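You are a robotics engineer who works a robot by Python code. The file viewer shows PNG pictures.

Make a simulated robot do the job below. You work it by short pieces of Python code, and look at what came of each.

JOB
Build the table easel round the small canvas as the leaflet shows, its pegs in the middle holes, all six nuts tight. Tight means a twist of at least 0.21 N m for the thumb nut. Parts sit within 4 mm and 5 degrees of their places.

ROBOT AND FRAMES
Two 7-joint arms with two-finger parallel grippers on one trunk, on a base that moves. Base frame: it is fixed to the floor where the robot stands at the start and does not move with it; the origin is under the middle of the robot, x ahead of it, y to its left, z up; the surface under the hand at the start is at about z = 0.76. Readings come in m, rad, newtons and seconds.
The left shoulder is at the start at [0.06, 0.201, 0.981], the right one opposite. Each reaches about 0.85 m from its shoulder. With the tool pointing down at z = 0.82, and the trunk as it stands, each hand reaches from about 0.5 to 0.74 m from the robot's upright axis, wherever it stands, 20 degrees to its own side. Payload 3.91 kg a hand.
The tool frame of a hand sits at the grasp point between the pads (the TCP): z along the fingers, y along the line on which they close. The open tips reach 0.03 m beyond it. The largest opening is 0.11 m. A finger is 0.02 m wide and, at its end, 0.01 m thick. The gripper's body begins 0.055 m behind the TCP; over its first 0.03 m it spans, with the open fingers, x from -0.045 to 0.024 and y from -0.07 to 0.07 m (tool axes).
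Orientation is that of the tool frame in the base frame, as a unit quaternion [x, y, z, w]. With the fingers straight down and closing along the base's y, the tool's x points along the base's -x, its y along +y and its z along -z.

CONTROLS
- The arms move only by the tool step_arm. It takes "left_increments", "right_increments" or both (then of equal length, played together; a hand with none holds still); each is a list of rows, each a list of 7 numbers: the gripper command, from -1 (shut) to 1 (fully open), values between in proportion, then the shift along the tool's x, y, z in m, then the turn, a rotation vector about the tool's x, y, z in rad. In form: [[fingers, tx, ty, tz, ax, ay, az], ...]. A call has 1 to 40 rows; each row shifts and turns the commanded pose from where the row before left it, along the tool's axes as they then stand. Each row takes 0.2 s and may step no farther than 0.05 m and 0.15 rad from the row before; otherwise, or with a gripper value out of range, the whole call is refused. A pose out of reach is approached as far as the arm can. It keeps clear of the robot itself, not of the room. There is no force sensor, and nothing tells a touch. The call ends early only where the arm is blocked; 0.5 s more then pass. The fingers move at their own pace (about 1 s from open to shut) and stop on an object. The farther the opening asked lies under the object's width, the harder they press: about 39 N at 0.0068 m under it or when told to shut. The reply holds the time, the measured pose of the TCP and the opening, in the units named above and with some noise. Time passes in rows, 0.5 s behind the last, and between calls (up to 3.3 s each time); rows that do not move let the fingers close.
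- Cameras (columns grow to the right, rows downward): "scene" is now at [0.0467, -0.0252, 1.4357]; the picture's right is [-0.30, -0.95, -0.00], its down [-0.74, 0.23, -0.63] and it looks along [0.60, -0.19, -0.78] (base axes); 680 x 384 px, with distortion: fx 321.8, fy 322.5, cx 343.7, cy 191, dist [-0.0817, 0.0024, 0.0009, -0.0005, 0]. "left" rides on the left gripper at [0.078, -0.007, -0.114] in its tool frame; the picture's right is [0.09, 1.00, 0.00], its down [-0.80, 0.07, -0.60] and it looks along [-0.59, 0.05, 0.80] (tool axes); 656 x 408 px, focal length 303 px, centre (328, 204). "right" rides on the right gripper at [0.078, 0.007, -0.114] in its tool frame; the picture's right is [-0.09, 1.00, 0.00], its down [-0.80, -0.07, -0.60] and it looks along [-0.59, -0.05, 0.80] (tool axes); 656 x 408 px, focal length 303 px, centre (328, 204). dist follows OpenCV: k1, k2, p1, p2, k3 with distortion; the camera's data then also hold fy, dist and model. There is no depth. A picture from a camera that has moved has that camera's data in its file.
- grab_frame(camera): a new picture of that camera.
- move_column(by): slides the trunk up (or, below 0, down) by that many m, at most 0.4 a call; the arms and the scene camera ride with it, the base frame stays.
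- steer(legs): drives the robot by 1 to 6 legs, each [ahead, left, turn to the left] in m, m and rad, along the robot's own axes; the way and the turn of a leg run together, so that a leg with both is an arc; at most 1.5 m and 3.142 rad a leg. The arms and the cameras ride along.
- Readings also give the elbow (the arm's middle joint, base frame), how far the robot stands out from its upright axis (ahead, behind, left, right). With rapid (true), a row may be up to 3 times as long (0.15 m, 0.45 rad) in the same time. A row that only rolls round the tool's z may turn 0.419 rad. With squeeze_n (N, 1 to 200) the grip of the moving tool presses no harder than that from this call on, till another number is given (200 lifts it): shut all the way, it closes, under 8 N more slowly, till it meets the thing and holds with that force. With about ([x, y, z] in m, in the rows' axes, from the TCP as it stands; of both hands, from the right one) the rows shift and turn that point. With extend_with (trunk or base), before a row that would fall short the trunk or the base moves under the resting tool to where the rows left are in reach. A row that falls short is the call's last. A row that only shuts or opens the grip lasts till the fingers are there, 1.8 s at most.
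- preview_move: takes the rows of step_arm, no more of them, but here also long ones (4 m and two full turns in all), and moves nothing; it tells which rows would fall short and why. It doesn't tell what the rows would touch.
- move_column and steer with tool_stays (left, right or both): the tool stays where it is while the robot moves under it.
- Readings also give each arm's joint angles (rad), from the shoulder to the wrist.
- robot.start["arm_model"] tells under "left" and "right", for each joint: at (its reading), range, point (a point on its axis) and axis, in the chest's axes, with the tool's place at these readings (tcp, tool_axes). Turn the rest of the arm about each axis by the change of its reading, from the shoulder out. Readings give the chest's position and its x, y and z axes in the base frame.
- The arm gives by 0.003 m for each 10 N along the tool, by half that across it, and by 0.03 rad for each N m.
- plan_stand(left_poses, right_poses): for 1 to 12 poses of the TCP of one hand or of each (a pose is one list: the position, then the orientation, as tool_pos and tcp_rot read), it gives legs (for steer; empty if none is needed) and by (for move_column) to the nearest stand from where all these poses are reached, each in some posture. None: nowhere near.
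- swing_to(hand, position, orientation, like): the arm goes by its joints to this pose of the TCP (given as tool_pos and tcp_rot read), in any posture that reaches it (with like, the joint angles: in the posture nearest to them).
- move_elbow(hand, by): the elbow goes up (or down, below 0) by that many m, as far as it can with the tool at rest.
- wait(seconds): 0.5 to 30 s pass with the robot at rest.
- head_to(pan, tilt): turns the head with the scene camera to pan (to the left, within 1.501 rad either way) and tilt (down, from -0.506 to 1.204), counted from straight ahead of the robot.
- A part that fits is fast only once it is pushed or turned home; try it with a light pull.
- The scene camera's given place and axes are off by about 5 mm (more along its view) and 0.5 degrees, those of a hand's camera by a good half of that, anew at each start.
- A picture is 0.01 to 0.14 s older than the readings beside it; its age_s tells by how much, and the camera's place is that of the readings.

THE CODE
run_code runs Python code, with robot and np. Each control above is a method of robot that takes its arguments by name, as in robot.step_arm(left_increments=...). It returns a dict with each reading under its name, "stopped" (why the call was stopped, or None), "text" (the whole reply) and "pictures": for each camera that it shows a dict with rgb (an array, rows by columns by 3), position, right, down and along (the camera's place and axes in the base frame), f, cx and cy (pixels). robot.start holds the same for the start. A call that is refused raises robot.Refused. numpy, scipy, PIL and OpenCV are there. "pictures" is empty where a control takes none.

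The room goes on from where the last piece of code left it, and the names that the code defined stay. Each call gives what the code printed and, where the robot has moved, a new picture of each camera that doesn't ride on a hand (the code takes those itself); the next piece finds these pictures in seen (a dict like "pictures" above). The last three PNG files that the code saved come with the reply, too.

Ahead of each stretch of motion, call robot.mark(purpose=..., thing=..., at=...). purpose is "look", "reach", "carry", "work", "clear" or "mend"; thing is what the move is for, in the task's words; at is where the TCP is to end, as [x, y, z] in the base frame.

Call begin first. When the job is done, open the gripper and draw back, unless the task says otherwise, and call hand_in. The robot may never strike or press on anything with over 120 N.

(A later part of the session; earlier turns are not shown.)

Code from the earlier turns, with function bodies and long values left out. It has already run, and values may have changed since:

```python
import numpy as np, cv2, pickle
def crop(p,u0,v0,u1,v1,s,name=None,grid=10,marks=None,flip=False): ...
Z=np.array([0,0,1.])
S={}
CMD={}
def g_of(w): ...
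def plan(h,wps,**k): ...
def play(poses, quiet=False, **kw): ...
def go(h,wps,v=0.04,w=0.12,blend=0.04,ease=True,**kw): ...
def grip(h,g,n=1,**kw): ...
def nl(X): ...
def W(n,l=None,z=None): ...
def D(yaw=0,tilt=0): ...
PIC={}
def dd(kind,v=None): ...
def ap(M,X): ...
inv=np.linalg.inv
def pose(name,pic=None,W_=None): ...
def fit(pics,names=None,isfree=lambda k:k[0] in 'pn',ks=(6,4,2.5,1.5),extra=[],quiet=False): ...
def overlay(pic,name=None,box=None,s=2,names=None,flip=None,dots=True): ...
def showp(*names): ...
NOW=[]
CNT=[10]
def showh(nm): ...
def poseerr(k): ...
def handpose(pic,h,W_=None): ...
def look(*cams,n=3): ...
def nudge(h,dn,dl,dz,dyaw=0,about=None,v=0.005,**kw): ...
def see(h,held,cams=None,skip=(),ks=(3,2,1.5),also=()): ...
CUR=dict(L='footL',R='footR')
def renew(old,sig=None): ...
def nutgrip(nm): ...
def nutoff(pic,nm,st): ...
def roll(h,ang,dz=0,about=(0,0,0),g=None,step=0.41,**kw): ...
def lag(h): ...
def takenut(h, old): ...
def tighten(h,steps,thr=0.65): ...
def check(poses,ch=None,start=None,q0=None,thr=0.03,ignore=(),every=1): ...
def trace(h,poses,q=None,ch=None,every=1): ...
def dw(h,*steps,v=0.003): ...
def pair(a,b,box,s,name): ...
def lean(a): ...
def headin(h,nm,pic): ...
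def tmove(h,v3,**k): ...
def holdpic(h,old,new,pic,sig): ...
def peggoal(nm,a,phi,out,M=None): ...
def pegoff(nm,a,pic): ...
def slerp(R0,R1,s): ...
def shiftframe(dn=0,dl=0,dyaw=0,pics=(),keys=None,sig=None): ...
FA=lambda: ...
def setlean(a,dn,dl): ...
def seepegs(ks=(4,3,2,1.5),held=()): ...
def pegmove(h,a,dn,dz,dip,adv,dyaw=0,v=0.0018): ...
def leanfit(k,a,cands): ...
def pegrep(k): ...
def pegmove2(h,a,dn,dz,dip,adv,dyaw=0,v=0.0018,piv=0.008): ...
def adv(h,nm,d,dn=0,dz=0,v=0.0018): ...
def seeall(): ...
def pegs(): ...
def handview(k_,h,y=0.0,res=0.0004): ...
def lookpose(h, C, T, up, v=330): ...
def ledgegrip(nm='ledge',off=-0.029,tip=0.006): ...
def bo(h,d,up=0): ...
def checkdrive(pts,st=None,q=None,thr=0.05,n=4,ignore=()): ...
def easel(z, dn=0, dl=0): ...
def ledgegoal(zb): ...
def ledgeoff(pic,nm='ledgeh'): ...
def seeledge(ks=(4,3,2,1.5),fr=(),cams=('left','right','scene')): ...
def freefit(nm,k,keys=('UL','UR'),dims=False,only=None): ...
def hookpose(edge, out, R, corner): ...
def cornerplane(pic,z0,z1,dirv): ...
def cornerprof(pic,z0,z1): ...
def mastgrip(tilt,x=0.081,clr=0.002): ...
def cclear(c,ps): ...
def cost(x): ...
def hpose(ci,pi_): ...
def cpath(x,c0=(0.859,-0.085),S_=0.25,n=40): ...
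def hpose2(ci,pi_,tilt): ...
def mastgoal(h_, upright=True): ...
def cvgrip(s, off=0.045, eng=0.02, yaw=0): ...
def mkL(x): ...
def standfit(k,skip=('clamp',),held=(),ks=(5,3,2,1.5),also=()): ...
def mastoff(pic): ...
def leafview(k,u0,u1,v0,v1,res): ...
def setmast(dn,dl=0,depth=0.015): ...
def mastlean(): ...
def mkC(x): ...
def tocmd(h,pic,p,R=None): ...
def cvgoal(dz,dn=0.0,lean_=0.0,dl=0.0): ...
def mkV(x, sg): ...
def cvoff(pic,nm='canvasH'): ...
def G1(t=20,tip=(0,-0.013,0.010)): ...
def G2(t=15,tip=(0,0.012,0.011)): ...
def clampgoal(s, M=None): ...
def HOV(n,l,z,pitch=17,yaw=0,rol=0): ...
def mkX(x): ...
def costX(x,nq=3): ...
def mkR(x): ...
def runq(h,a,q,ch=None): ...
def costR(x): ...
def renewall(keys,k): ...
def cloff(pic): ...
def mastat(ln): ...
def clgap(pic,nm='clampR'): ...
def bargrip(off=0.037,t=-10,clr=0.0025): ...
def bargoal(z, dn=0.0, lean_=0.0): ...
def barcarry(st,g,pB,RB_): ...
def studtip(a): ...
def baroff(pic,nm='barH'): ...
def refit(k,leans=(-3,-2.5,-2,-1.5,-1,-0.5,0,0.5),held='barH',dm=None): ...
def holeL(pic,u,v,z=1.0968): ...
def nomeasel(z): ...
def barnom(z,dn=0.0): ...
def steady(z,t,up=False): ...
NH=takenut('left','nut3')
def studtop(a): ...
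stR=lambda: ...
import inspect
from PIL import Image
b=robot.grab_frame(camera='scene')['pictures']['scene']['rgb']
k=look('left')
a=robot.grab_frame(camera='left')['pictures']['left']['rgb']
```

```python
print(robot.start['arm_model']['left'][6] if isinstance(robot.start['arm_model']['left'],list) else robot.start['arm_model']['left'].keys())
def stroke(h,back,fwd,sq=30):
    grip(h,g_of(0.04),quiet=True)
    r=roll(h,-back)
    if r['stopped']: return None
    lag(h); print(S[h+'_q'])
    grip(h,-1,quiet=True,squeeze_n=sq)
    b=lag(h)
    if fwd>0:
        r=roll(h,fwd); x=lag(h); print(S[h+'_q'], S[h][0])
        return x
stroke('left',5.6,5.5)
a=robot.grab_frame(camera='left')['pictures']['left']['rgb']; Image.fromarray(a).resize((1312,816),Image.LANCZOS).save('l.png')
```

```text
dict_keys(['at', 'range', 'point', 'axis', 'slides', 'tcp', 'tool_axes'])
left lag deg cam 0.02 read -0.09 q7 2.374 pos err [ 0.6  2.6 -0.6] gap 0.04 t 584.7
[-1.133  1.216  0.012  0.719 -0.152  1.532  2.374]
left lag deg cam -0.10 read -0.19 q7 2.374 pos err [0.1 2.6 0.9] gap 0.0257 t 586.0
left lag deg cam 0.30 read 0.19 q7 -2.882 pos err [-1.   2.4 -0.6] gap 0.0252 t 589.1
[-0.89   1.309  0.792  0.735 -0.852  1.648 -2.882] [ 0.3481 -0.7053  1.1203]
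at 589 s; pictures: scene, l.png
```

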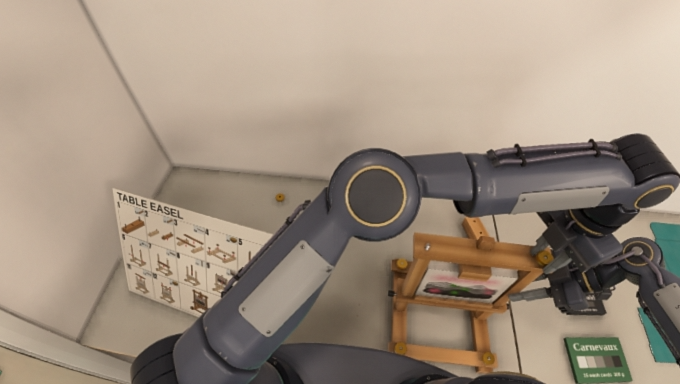

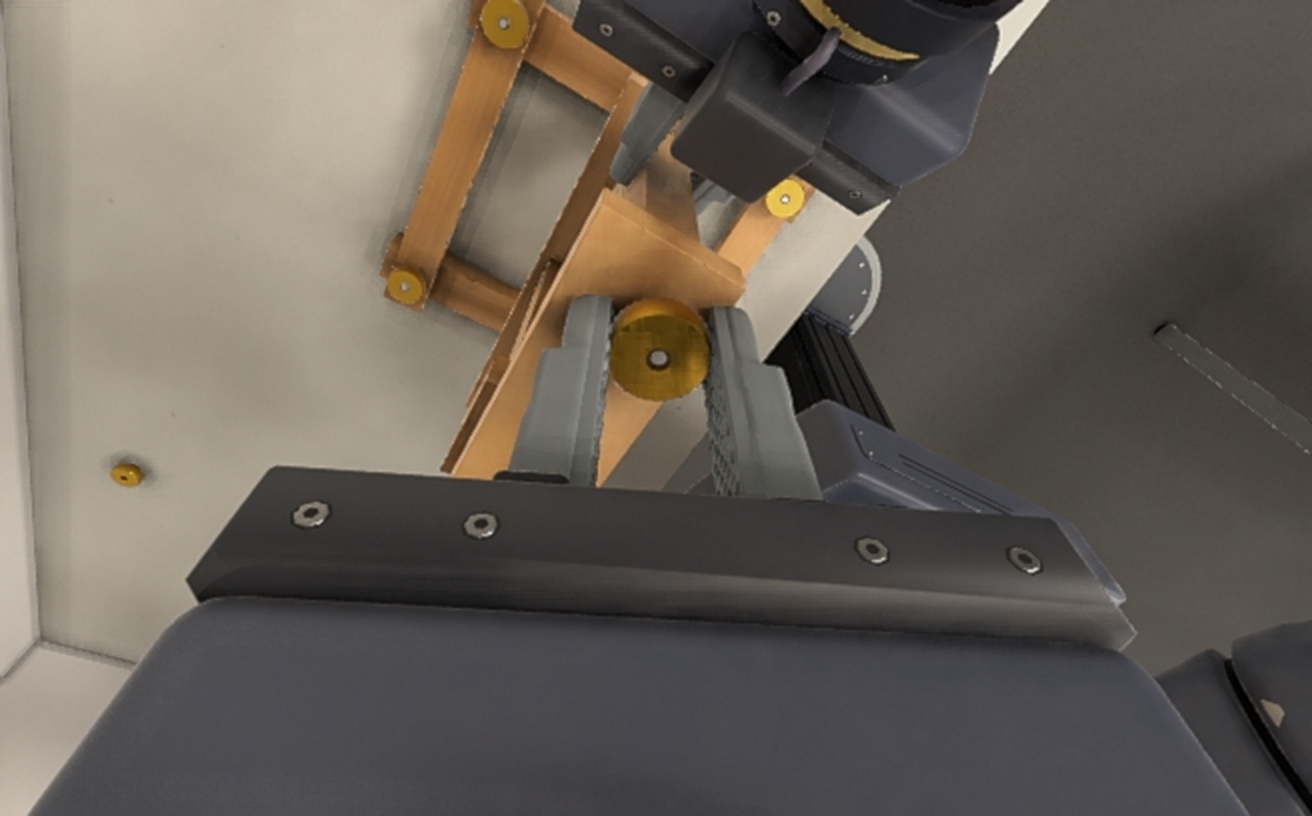

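```python
x=stroke('left',5.5,5.5)
if x is not None and x<0.6: x=stroke('left',5.5,5.5)
a=robot.grab_frame(camera='left')['pictures']['left']['rgb']; Image.fromarray(a).resize((1312,816),Image.LANCZOS).save('l.png')
```

```text
left lag deg cam 0.32 read 0.17 q7 2.377 pos err [-0.6  0.8  0.3] gap 0.0403 t 593.2
[-1.14   1.218 -0.002  0.724 -0.143  1.524  2.377]
left lag deg cam -0.12 read -0.09 q7 2.37 pos err [0.  1.6 0.7] gap 0.0251 t 594.4
left lag deg cam 0.04 read 0.11 q7 -2.883 pos err [-0.1  1.4 -0. ] gap 0.0251 t 597.7
[-0.894  1.314  0.801  0.724 -0.862  1.656 -2.883] [ 0.348  -0.7057  1.1215]
left lag deg cam 0.31 read 0.27 q7 2.389 pos err [-1.5  1.6  1.1] gap 0.0403 t 601.5
[-1.133  1.216  0.024  0.724 -0.169  1.525  2.389]
left lag deg cam -0.08 read -0.09 q7 2.381 pos err [-0.5  1.3  1.2] gap 0.0252 t 602.7
left lag deg cam 0.15 read 0.11 q7 -2.878 pos err [-0.3  2.7 -0.8] gap 0.0252 t 606.0
[-0.887  1.312  0.801  0.738 -0.862  1.648 -2.878] [ 0.3483 -0.705   1.1189]
at 606 s; pictures: scene, l.png
```

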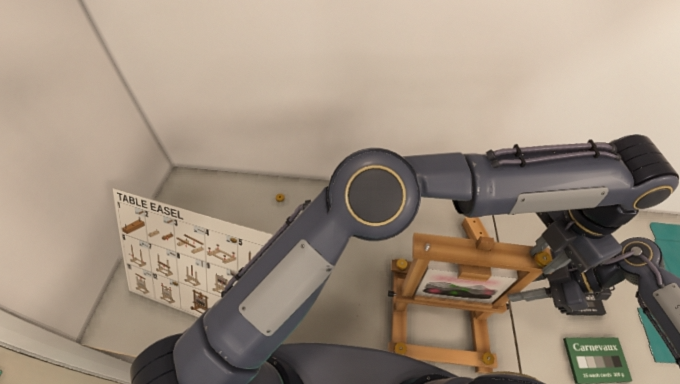

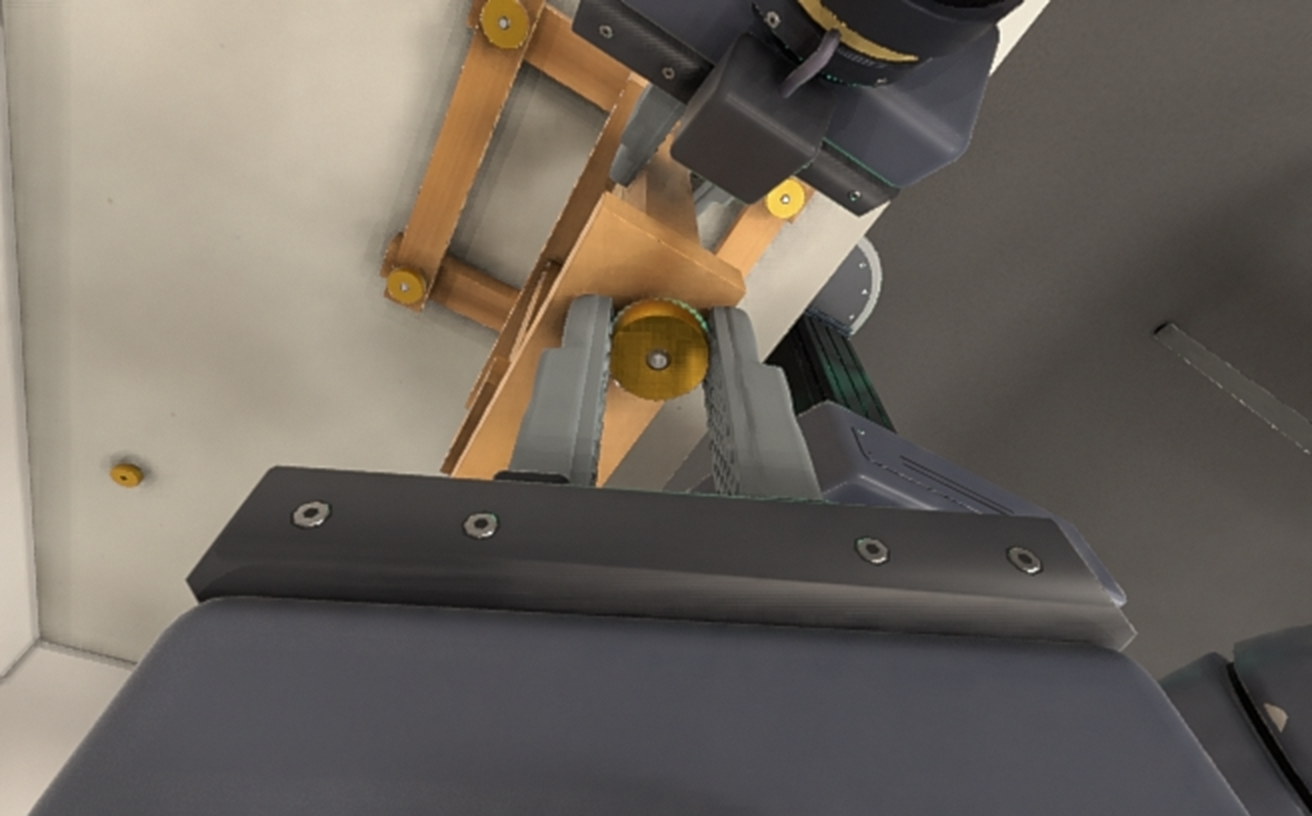

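```python
k=look('left','scene','right'); print(k)
fr=renewall(['B'],k)
fit(k,names=[x for x in NOW if x not in (CUR['UL'],)],isfree=lambda q:q[0]=='n' or q in fr+['p:'+NH],ks=(4,2.5,1.5,1.5)); poseerr(k[0])
showp(CUR['B']); print('nom',nl(barnom(1.0735)[:3,3]))
nutoff(k[0],NH,studtop('R')); print('nut bottom z',pose(NH,k[0])[2,3])
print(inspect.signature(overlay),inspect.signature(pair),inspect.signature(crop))
```

```text
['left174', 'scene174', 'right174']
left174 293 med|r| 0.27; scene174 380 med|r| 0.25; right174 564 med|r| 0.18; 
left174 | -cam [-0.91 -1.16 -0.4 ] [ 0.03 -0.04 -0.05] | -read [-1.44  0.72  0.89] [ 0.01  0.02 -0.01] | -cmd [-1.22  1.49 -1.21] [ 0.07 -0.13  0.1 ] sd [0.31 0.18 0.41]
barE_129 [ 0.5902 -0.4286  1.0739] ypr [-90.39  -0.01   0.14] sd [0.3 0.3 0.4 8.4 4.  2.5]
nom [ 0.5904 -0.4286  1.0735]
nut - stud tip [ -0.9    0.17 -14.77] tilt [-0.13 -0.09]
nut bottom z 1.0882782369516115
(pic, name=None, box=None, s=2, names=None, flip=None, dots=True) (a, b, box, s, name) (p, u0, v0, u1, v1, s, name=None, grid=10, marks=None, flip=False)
at 606 s; pictures: none, as the robot has not moved
```

```python
stroke('left',5.5,0)
ok=tighten('left',(2.4,0.8,0.4,0.4,0.4,0.4,0.35,0.35))
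print(ok)
a=robot.grab_frame(camera='left')['pictures']['left']['rgb']; Image.fromarray(a).resize((1312,816),Image.LANCZOS).save('l.png')
```

```text
left lag deg cam 0.27 read 0.17 q7 2.386 pos err [-0.1  2.   1.2] gap 0.0402 t 610.3
[-1.131  1.211  0.024  0.73  -0.166  1.52   2.386]
left lag deg cam 0.33 read 0.17 q7 2.384 pos err [-0.5  2.   0.3] gap 0.0252 t 611.3
left lag deg cam 0.33 read 0.17 q7 2.384 pos err [-0.5  2.   0.3] gap 0.0252 t 611.3
left lag deg cam 0.01 read -0.02 q7 0.105 pos err [0.  2.  0.6] gap 0.0252 t 613.1
left lag deg cam 0.29 read 0.28 q7 -0.658 pos err [-0.2  1.3 -0.3] gap 0.0252 t 613.8
left lag deg cam -0.13 read -0.09 q7 -1.047 pos err [-0.8  1.   0. ] gap 0.0252 t 614.5
left lag deg cam 0.39 read 0.22 q7 -1.414 pos err [-0.3  2.2  0.5] gap 0.0252 t 615.0
left lag deg cam 0.17 read 0.17 q7 -1.806 pos err [-0.6  1.6 -0.5] gap 0.0252 t 615.7
left lag deg cam 0.60 read 0.62 q7 -2.187 pos err [-0.2  1.9 -0. ] gap 0.0252 t 616.2
left lag deg cam 0.66 read 0.50 q7 -2.529 pos err [-0.3  1.8 -0.7] gap 0.0252 t 616.8
left lag deg cam 0.61 read 0.44 q7 -2.871 pos err [0.6 1.3 0.2] gap 0.0255 t 617.7
False
at 618 s; pictures: scene, l.png
```

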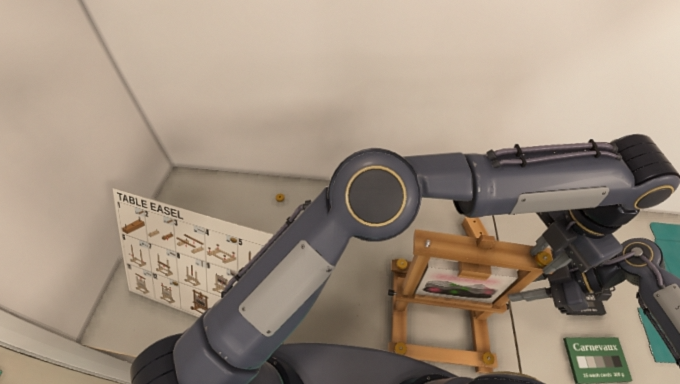

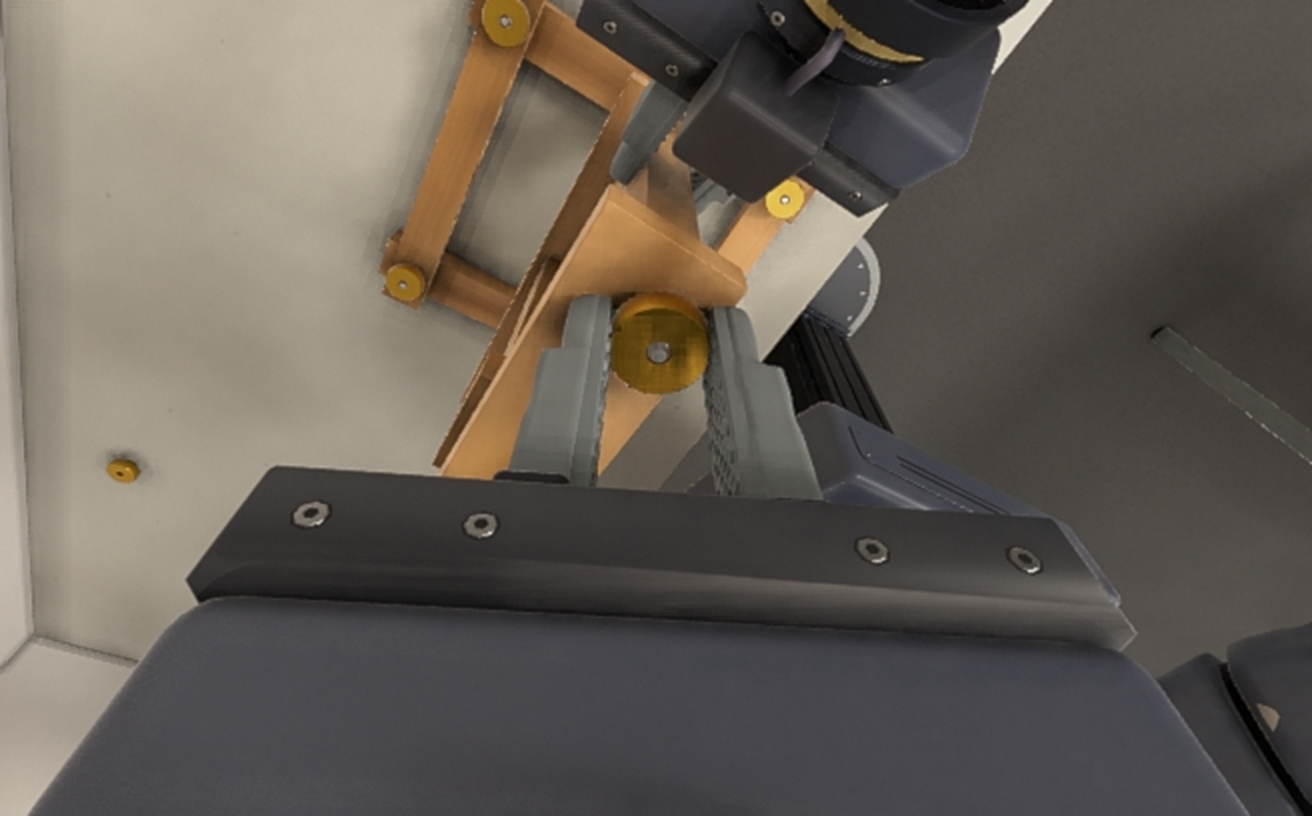

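```python
k=look('left','scene','right'); print(k)
fr=renewall(['B'],k)
old=NH; NH=renew(NH,sig=[0.003,0.0003,0.003,0.003,0.01,1e-5])
for p_ in k: PIC[p_]['parts']=[NH if x==old else x for x in PIC[p_]['parts']]
fit(k,names=[x for x in NOW if x not in (CUR['UL'],)],isfree=lambda q:q[0]=='n' or q in fr+['p:'+NH],ks=(6,4,2.5,1.5,1.5)); poseerr(k[0])
showp(CUR['B']); showh(NH) if False else None
nutoff(k[0],NH,studtop('R')); print('nut bottom z',pose(NH,k[0])[2,3], 'in hand',ap(inv(handpose(k[0],'left')),pose(NH,k[0])[:3,3])*1000)
overlay(k[0],'o.png',box=(230,60,430,260),s=4)
b0=lag('left')
grip('left',g_of(0.04),quiet=True)
b1=lag('left'); print('drop',b0-b1,'torque',(b0-b1)/1.72)
```

```text
['left175', 'scene175', 'right175']
left175 303 med|r| 0.27; scene175 387 med|r| 0.40; right175 551 med|r| 0.20; 
left175 | -cam [-1.62 -0.21 -0.37] [ 0.05  0.04 -0.02] | -read [-1.55  0.32  1.01] [0.07 0.01 0.15] | -cmd [-1.01  1.11 -0.19] [ 0.13 -0.14  0.59] sd [0.33 0.2  0.44]
barE_130 [ 0.5932 -0.43    1.0735] ypr [-91.77   0.13   0.09] sd [0.3 0.3 0.5 8.5 4.3 3.1]
nut - stud tip [ -1.06   0.52 -15.34] tilt [-0.15 -0.13]
nut bottom z 1.0871204171621585 in hand [ 1.5283  0.063  33.6848]
left lag deg cam 0.61 read 0.44 q7 -2.871 pos err [0.6 1.3 0.2] gap 0.0255 t 617.7
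left lag deg cam 0.20 read 0.03 q7 -2.88 pos err [-1.6  1.4  0.9] gap 0.0406 t 618.6
drop 0.4171434000433402 torque 0.24252523258333733
at 619 s; pictures: scene, o.png
```

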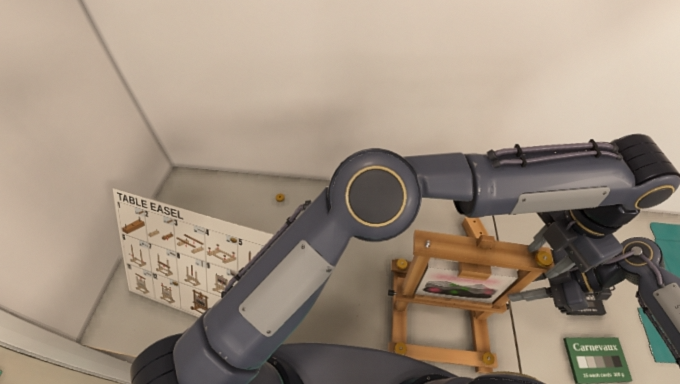

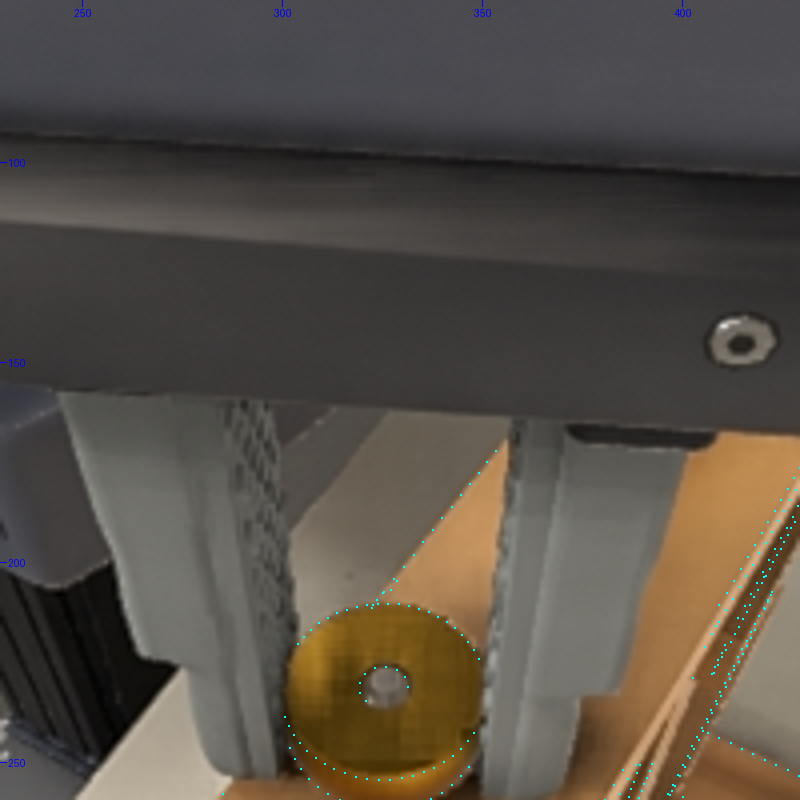

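```python
print('stud',nl(studtop('R')),'cmd',nl(CMD['left'][0]))
r=roll('left',-2.0,dz=0.001)
b0=lag('left')
grip('left',-1,quiet=True,squeeze_n=45)
b1=lag('left')
for a in (0.25,0.25,0.25):
    r=roll('left',a); x=lag('left')
    if x>0.9: break
a=robot.grab_frame(camera='left')['pictures']['left']['rgb']; Image.fromarray(a).resize((1312,816),Image.LANCZOS).save('l.png')
```

```text
stud [ 0.583  -0.5298  1.1025] cmd [ 0.5822 -0.5291  1.121 ]
left lag deg cam 0.51 read 0.52 q7 -0.932 pos err [-0.1  2.1  0.9] gap 0.0406 t 620.1
left lag deg cam 0.04 read 0.05 q7 -0.942 pos err [0.  0.8 0.4] gap 0.0268 t 620.8
left lag deg cam 0.29 read 0.14 q7 -1.18 pos err [-0.5  1.3  1.3] gap 0.0261 t 621.4
left lag deg cam 1.11 read 1.03 q7 -1.408 pos err [0.6 1.5 0.4] gap 0.025 t 622.1
at 622 s; pictures: scene, l.png
```

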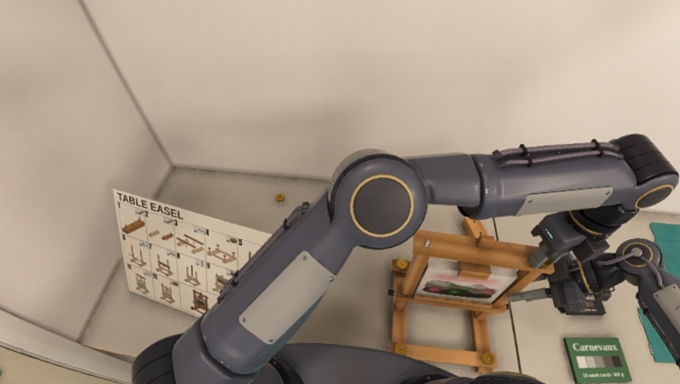

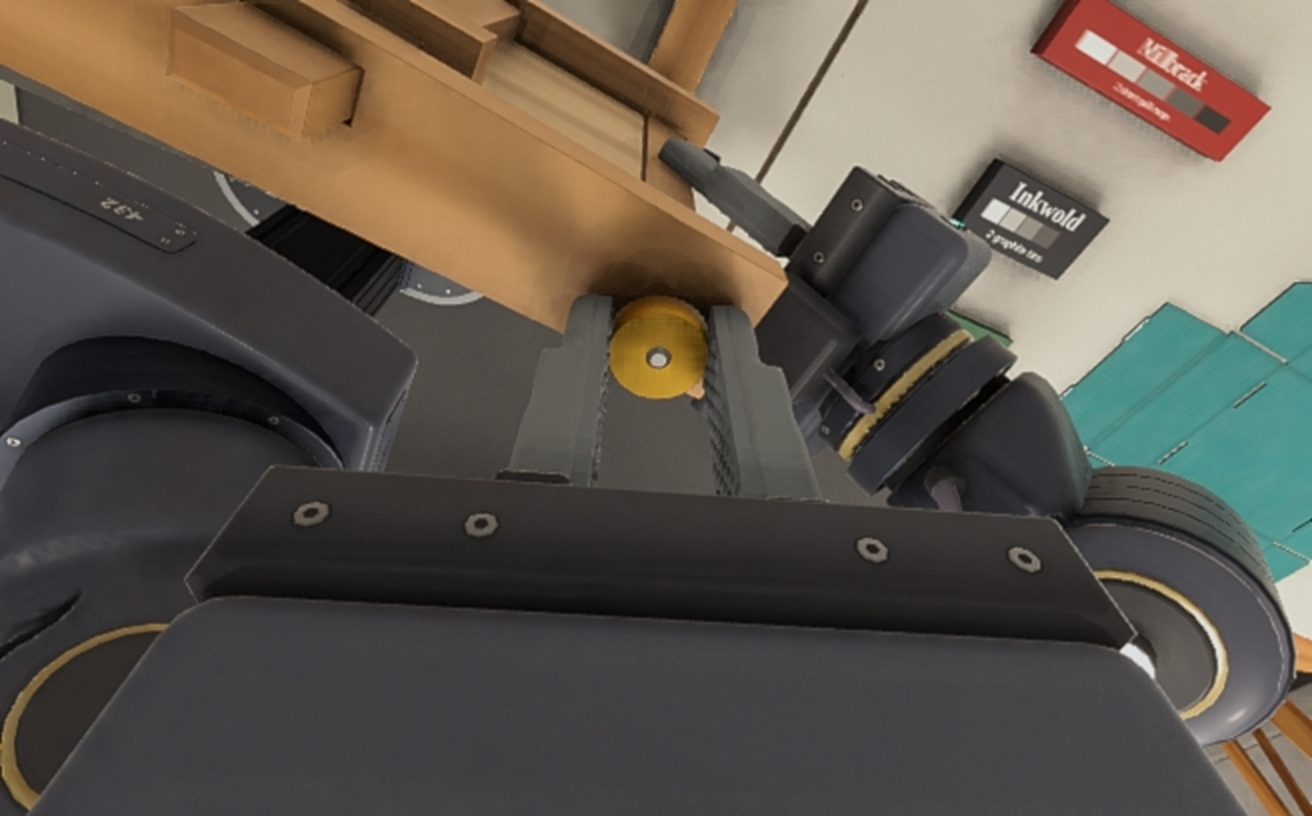

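```python
b0=lag('left')
robot.mark(purpose='clear',thing='thumb nut on the right top stud',at=CMD['left'][0].tolist())
grip('left',g_of(0.045),quiet=True)
b1=lag('left'); print('drop',b0-b1,'torque',(b0-b1)/1.72)
if NH in NOW: NOW.remove(NH)
k=look('left','scene','right'); print(k)
fr=renewall(['B','M','CV','CL'],k)
fit(k,names=[x for x in NOW if x not in (CUR['UL'],)],isfree=lambda q:q[0]=='n' or q in fr,ks=(6,4,2.5,1.5,1.5)); poseerr(k[0])
showp(CUR['B']); print('studs',nl(studtop('R')),nl(studtop('L'))); mastlean(); cvoff(k[0],CUR['CV']); clgap(k[0],CUR['CL'])
overlay(k[1],'o.png',box=(370,200,590,384),s=5); overlay(k[2],'o2.png',s=2)
```

```text
left lag deg cam 1.11 read 1.03 q7 -1.408 pos err [0.6 1.5 0.4] gap 0.025 t 622.1
left lag deg cam 0.06 read -0.00 q7 -1.422 pos err [-0.2  2.2  1.7] gap 0.0453 t 622.8
drop 1.0565632540046288 torque 0.6142809616305982
['left176', 'scene176', 'right176']
left176 462 med|r| 0.20; scene176 372 med|r| 0.26; right176 559 med|r| 0.21; 
left176 | -cam [-1.53 -1.59 -1.05] [-0.07  0.06 -0.01] | -read [-1.15 -0.23  0.22] [-0.21  0.16  0.06] | -cmd [-1.73  0.66  0.63] [0.11 0.28 0.05] sd [0.26 0.26 0.45]
barE_132 [ 0.5938 -0.4301  1.0738] ypr [-92.1    0.17  -0.26] sd [0.2 0.3 0.4 5.6 3.3 1.9]
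studs [ 0.5832 -0.5299  1.1027] [ 0.5905 -0.33    1.1033]
mast foot [ 0.5996 -0.4268  0.869 ] top [ 0.5977 -0.4333  1.1106] lean [-0.46 -1.56]
bottom corners (n,l,z in ledge) mm [[-3.2, 84.1, 0.6], [-4.0, -85.6, 1.0]] lean [0.76 0.13]
underside above canvas top [1.83 1.84] lip before face 7.78 underside z 1.0268460666387789
at 623 s; pictures: scene, o.png, o2.png
```

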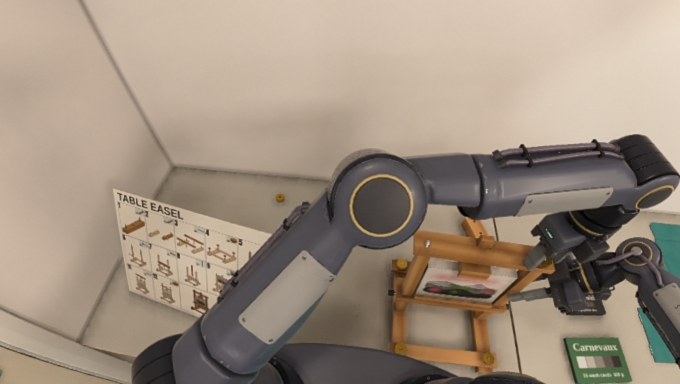

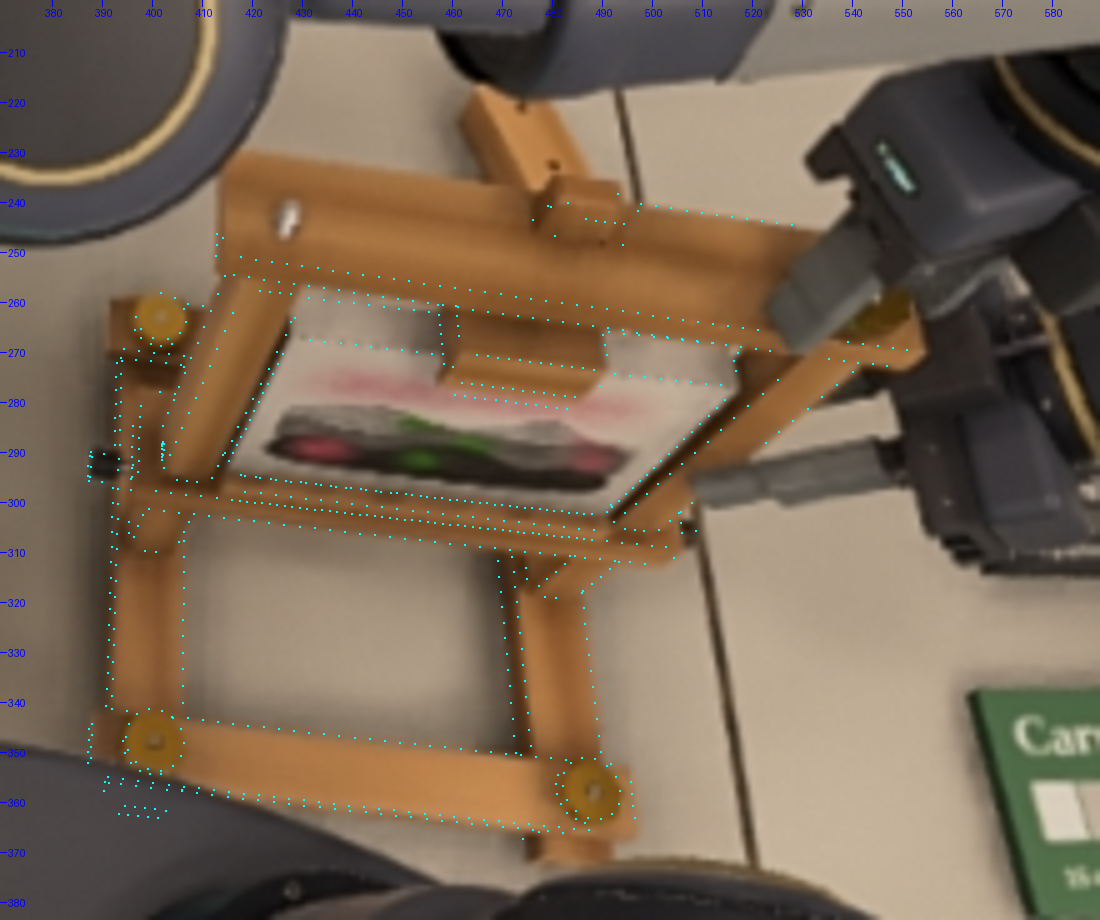

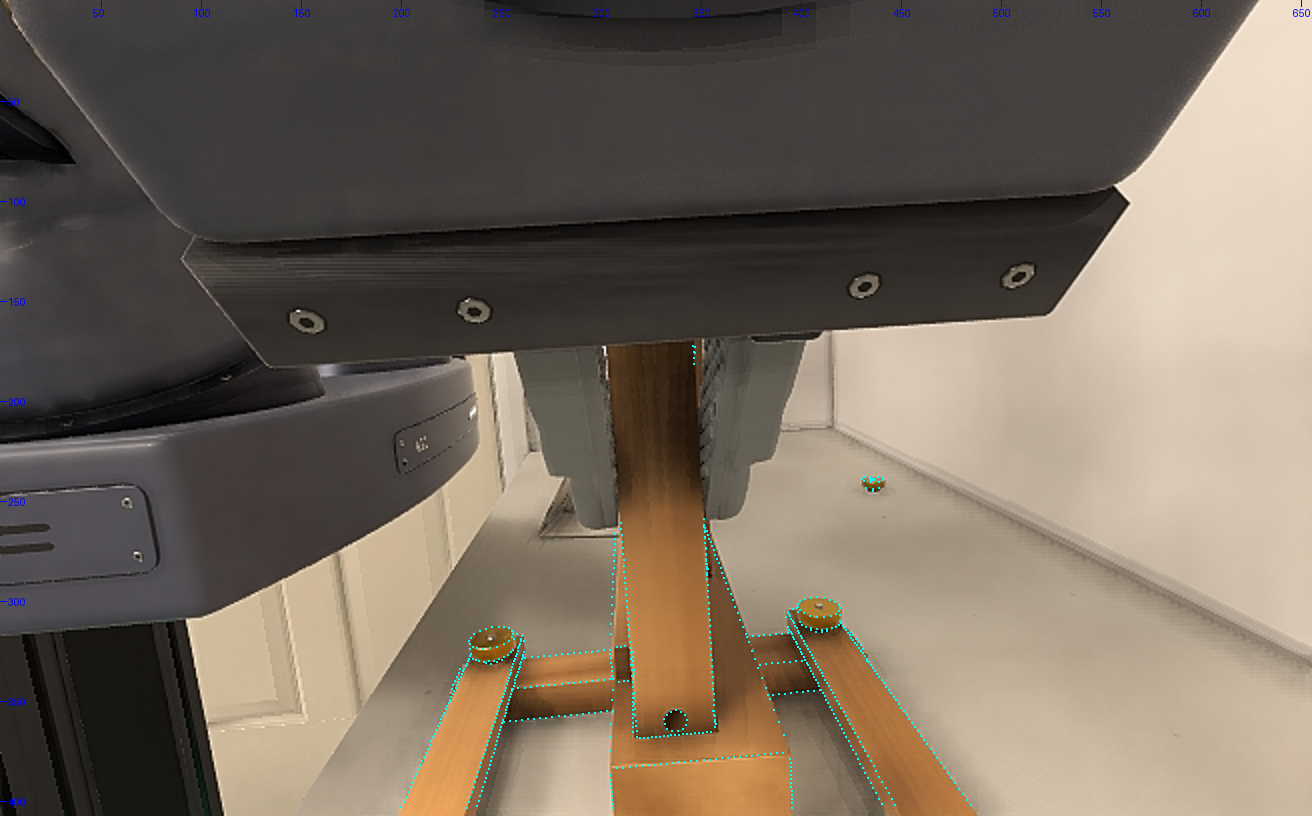

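```python
h='left'; p0,R0=CMD[h]
def yawof(R):
    x=nl(R.apply([1,0,0])); return np.degrees(np.arctan2(-x[1],-x[0]))
print(yawof(R0), yawof(D(70,0)))
n5=nutgrip('nut5'); print(nl(n5))
y0=yawof(R0)
wps=[(p0+Z*0.045,R0),(W(0.62,-0.40,1.17),D(y0+45,0)),(W(0.72,-0.20,1.13),D(y0+110,0)),(W(0.84,0.0,1.04),D(-5,0)),(n5+Z*0.14,D(0,0)),(n5+Z*0.045,D(0,0))]
PL_=plan(h,wps,v=0.04,w=0.14)
print(type(PL_),len(PL_))
check({h:PL_})
trace(h,PL_,every=4)
```

```text
-159.18311805232932 70.0
[0.8815 0.0545 0.7915]
<class 'list'> 28
rows 28 ik err 0.0000 {'left': ([0.15, 1.22, -0.01, 0.97, -0.42, 0.94, 0.07], [0.63, 0.07, 1.23])}
   l.finger-upR_126 19@0; l.finger-barE_132 22@0; l.finger-mastE_133 27@3
  0 [-0.95  1.28  0.64  0.67 -0.71  1.66 -1.45] 44 0.0000 [ 0.51 -0.23  1.32]
  4 [-0.8   1.04  0.6   0.98 -0.63  1.6  -1.  ] 40 0.0000 [ 0.52 -0.15  1.37]
  8 [-0.63  0.83  0.51  1.26 -0.54  1.47 -0.58] 35 0.0000 [ 0.52 -0.07  1.4 ]
  12 [-0.46  0.69  0.37  1.42 -0.49  1.36 -0.26] 31 0.0000 [ 0.51 -0.01  1.41]
  16 [-0.29  0.64  0.22  1.45 -0.46  1.26 -0.03] 27 0.0000 [0.51 0.03 1.41]
  20 [-0.08  0.75  0.06  1.28 -0.42  1.19  0.09] 23 0.0000 [0.55 0.05 1.37]
  24 [ 0.1   1.03  0.    1.03 -0.4   1.08  0.08] 20 0.0000 [0.61 0.07 1.29]
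  27 [ 0.15  1.22 -0.01  0.97 -0.42  0.94  0.07] 19 0.0000 [0.63 0.07 1.23]
at 623 s; pictures: none, as the robot has not moved
```

```python
robot.mark(purpose='reach',thing='last thumb nut',at=n5.tolist())
go(h,wps,v=0.04,w=0.14)
new=renew('nut5')
k=look('left','scene'); fit(k,names=[x for x in NOW if x not in (CUR['UL'],)],isfree=lambda q:q[0]=='n' or q=='p:'+new,ks=(6,4,2.5,1.5)); poseerr(k[0])
print(nl(pose(new)[:3,3]), 'in hand',ap(inv(handpose(k[0],h)),pose(new)[:3,3])*1000)
overlay(k[0],'o.png',s=2)
```

```text
left pos [ 0.8401 -0.2679  0.8397] err mm [-0.1  4.5  3.2] rot err deg [ 0.11 -0.02 -0.06] gap 0.0453 q [ 0.15  1.2  -0.02  0.99 -0.41  0.93  0.07] t 629.6
left177 61 med|r| 0.21; scene177 463 med|r| 0.25; 
left177 | -cam [ 0.23 -0.93 -0.35] [-0.02  0.   -0.05] | -read [-0.15 -0.51 -1.1 ] [ 0.23 -0.18 -0.05] | -cmd [-1.86  3.65  2.14] [ 0.34 -0.16 -0.11] sd [0.64 0.59 0.64]
[0.882  0.0537 0.758 ] in hand [-2.1298 -4.9455 80.6148]
at 630 s; pictures: scene, o.png
```

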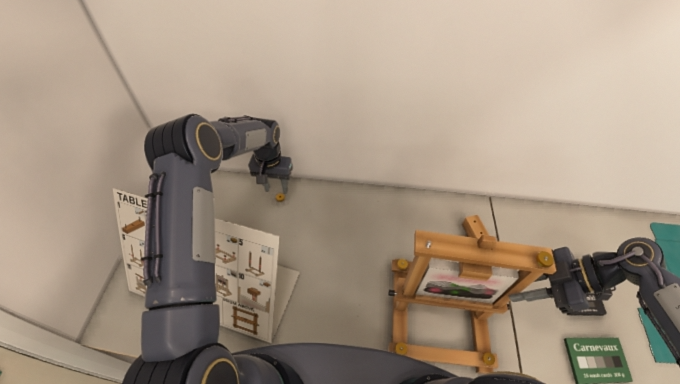

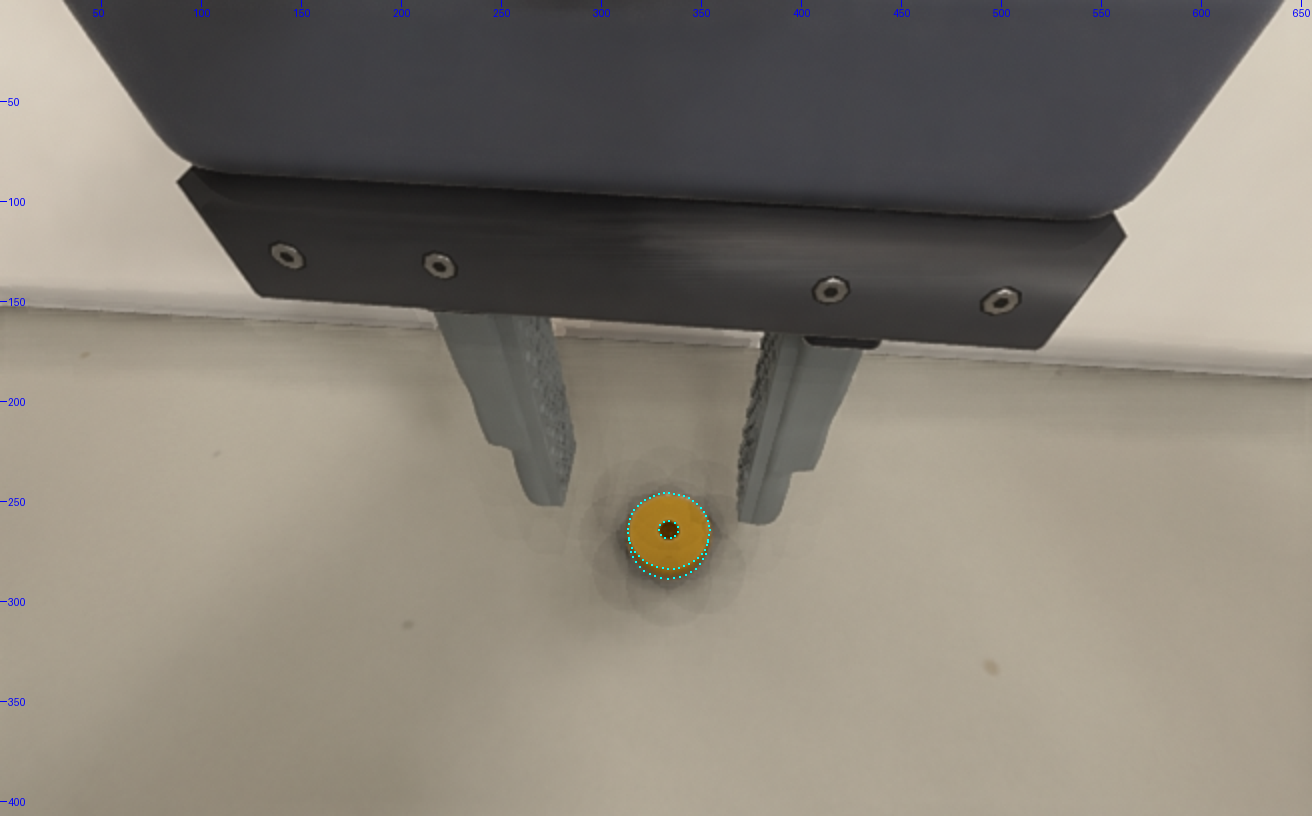

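```python
tg=nutgrip(new)+W(1.2,-0.8,0)/1000
go(h,[(tg+Z*0.02,D(0,0)),(tg,D(0,0))],v=0.015)
k=look('left'); fit([k],isfree=lambda q:q[0]=='n' or q=='p:'+new,ks=(4,2.5,1.5)); poseerr(k)
print(nl(pose(new)[:3,3]), 'in hand',ap(inv(handpose(k,h)),pose(new)[:3,3])*1000)
overlay(k,'o.png',box=(230,150,430,300),s=4)
```

```text
left pos [ 0.8417 -0.2723  0.7934] err mm [0.6 2.2 1.9] rot err deg [ 0.13  0.09 -0.06] gap 0.0453 q [ 0.16  1.32 -0.03  0.91 -0.41  0.89  0.07] t 631.3
left178 72 med|r| 0.41; 
left178 | -cam [ 0.3  -0.91 -0.71] [-0.02  0.   -0.05] | -read [ 0.51 -0.63 -1.62] [ 0.13 -0.11 -0.02] | -cmd [0.22 1.65 0.31] [ 0.23  0.03 -0.09] sd [0.68 0.68 0.62]
[0.8819 0.0539 0.758 ] in hand [ 1.5688 -0.7016 33.8124]
at 631 s; pictures: scene, o.png
```

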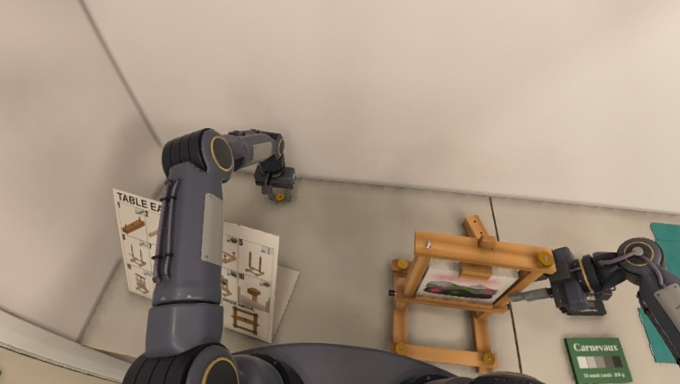

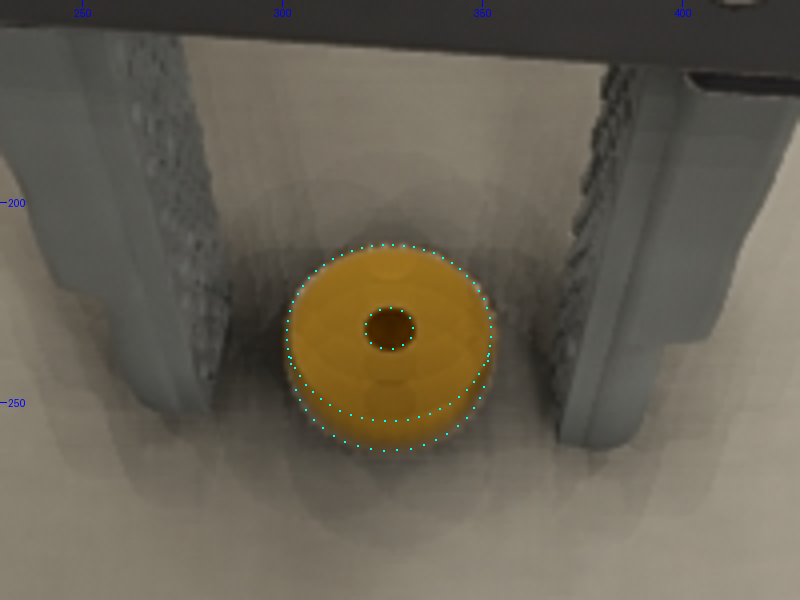

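```python
nudge(h,-1.4,-0.5,-0.9)
grip(h,-1,squeeze_n=30)
NH=takenut(h,new); print(NH, S['left_gap'])
overlay('left%d'%CNT[0],'o.png',box=(230,150,430,300),s=4,names=[NH])
```

```text
left pos [ 0.8394 -0.2727  0.7914] err mm [-0.2  1.8  0.8] rot err deg [ 0.47  0.03 -0.06] gap 0.0268 q [ 0.16  1.32 -0.03  0.92 -0.42  0.89  0.08] t 633.1
left179 67 med|r| 0.34; 
left179 | -cam [ 0.32 -0.9  -0.52] [-0.02  0.   -0.05] | -read [ 0.31 -0.62  0.77] [-0.05 -0.01 -0.03] | -cmd [-0.58  0.95  1.6 ] [ 0.37  0.19 -0.09] sd [0.68 0.68 0.62]
nut in hand [-0.7857 -0.1611 34.197 ]
nut5_136h 0.0268
at 633 s; pictures: scene, o.png
```

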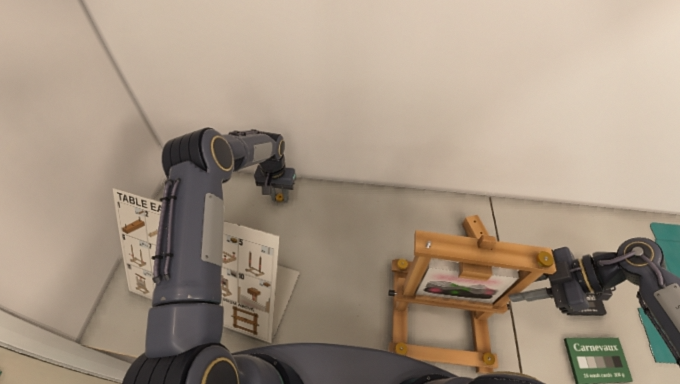

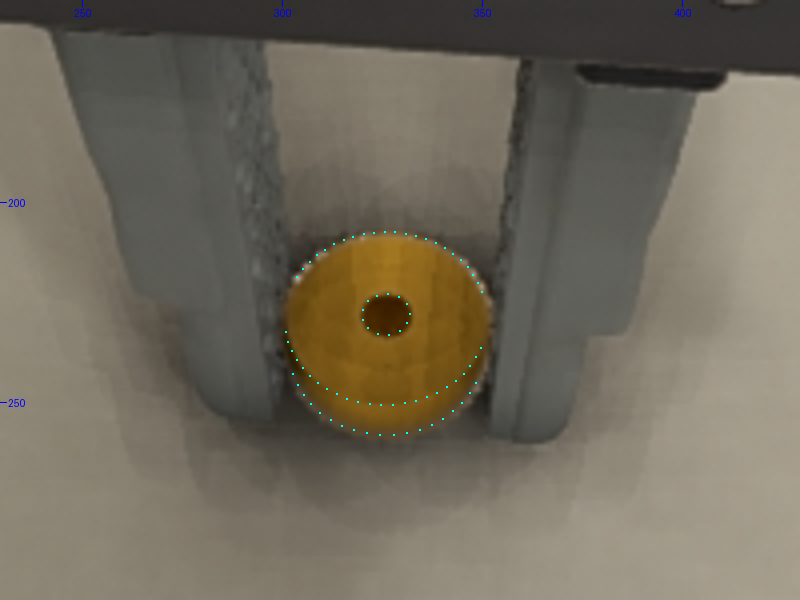

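```python
stL=lambda: studtop('L')
p0,R0=CMD[h]
tg=stL()+Z*(0.0342+0.012)+W(1.0,-1.0,0)/1000
yaw=90
wps=[(p0+Z*0.10,D(0,0)),(W(0.84,-0.01,1.06),D(20,0)),(W(0.70,-0.19,1.17),D(60,0)),(tg+Z*0.025,D(yaw,0)),(tg,D(yaw,0))]
PL_=plan(h,wps,v=0.04,w=0.14)
check({h:PL_}); q=trace(h,PL_,every=4)
PL2=[(tg-Z*0.028,D(yaw-a,0),g_of(0.04)) for a in range(0,321,10)]
check({h:PL_+PL2},thr=0.04); trace(h,PL2,q=q,every=8)
print(robot.start['arm_model']['left']['range'])
```

```text
rows 20 ik err 0.0000 {'left': ([-1.07, 0.65, -0.17, 1.51, -0.11, 1.27, 2.52], [0.42, -0.09, 1.45])}
   nut5_136h-upL_125 13@19; nut5_136h-table 17@0; l.finger-upL_125 17@19; l-table 22@0; nut5_136h-barE_132 28@19
  0 [ 0.15  1.28 -0.03  0.94 -0.41  0.9   0.08] 19 0.0000 [0.64 0.07 1.21]
  4 [ 0.01  0.96 -0.04  1.14 -0.36  1.07  0.27] 18 0.0000 [0.59 0.06 1.32]
  8 [-0.23  0.7  -0.1   1.29 -0.3   1.22  0.73] 17 0.0000 [0.53 0.03 1.39]
  12 [-0.58  0.55 -0.15  1.46 -0.25  1.3   1.43] 15 0.0000 [ 0.47 -0.    1.44]
  16 [-0.93  0.57 -0.16  1.49 -0.16  1.34  2.18] 11 0.0000 [ 0.43 -0.05  1.45]
  19 [-1.07  0.65 -0.17  1.51 -0.11  1.27  2.52] 7 0.0000 [ 0.42 -0.09  1.45]
rows 53 ik err 0.0000 {'left': ([-0.31, 0.95, 1.05, 1.57, -0.88, 1.51, -2.48], [0.58, -0.02, 1.35])}
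   nut5_136h-barE_132 0@30; nut5_136h-upL_125 1@23; l.finger-barE_132 4@26; l.finger-upL_125 9@39; nut5_136h-table 17@0; l-table 22@0
  0 [-1.06  0.68 -0.17  1.57 -0.11  1.19  2.52] 7 0.0000 [ 0.42 -0.1   1.44]
  8 [-0.84  0.68  0.15  1.57 -0.31  1.22  1.28] 18 0.0000 [ 0.46 -0.07  1.43]
  16 [-0.63  0.72  0.47  1.57 -0.5   1.28  0.04] 30 0.0000 [ 0.5  -0.05  1.42]
  24 [-0.45  0.81  0.77  1.57 -0.69  1.37 -1.21] 44 0.0000 [ 0.54 -0.03  1.39]
  32 [-0.31  0.95  1.05  1.57 -0.88  1.51 -2.48] 58 0.0000 [ 0.58 -0.02  1.35]
[[-2.25147, 2.25147], [-1.46608, 2.05949], [-2.56563, 2.56563], [0.03491, 2.6529], [-2.86234, 2.86234], [-2.00713, 2.00713], [-3.00197, 3.00197]]
at 633 s; pictures: none, as the robot has not moved
```

```python
robot.mark(purpose='carry',thing='last thumb nut to the left top stud',at=(tg-Z*0.024).tolist())
go(h,wps,v=0.04,w=0.14)
k=look('left','scene','right')
fr=renewall(['B'],k)
fit(k,names=[x for x in NOW if x not in (CUR['UL'],)],isfree=lambda q:q[0]=='n' or q in fr+['p:'+NH],ks=(6,4,2.5,1.5,1.5)); poseerr(k[0])
showp(CUR['B']); print('studs',nl(studtop('R')),nl(studtop('L')),'gap',S['left_gap'])
o=nutoff(k[0],NH,stL())
overlay(k[0],'o.png',s=2); overlay(k[1],'o2.png',box=(370,180,590,384),s=5)
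```

```text
left pos [ 0.4294 -0.523   1.1503] err mm [0.4 1.8 0.8] rot err deg [-0.03 -0.16  0.06] gap 0.0268 q [-1.07  0.64 -0.17  1.52 -0.12  1.27  2.52] t 637.6
left180 312 med|r| 0.26; scene180 405 med|r| 0.23; right180 552 med|r| 0.21; 
left180 | -cam [-0.59 -1.38 -0.7 ] [-0.05  0.01 -0.04] | -read [-0.55 -0.69  1.  ] [ 0.07  0.08 -0.  ] | -cmd [-0.88  1.11  1.81] [ 0.1  -0.08  0.06] sd [0.38 0.35 0.44]
barE_138 [ 0.5928 -0.4296  1.0741] ypr [-91.91   0.03  -0.23] sd [0.3 0.3 0.4 9.3 4.  2.6]
studs [ 0.5825 -0.5294  1.1033] [ 0.5892 -0.3294  1.1034] gap 0.0268
nut - stud tip [ 1.51  0.26 13.58] tilt [-0.08  0.05]
at 638 s; pictures: scene, o.png, o2.png
```

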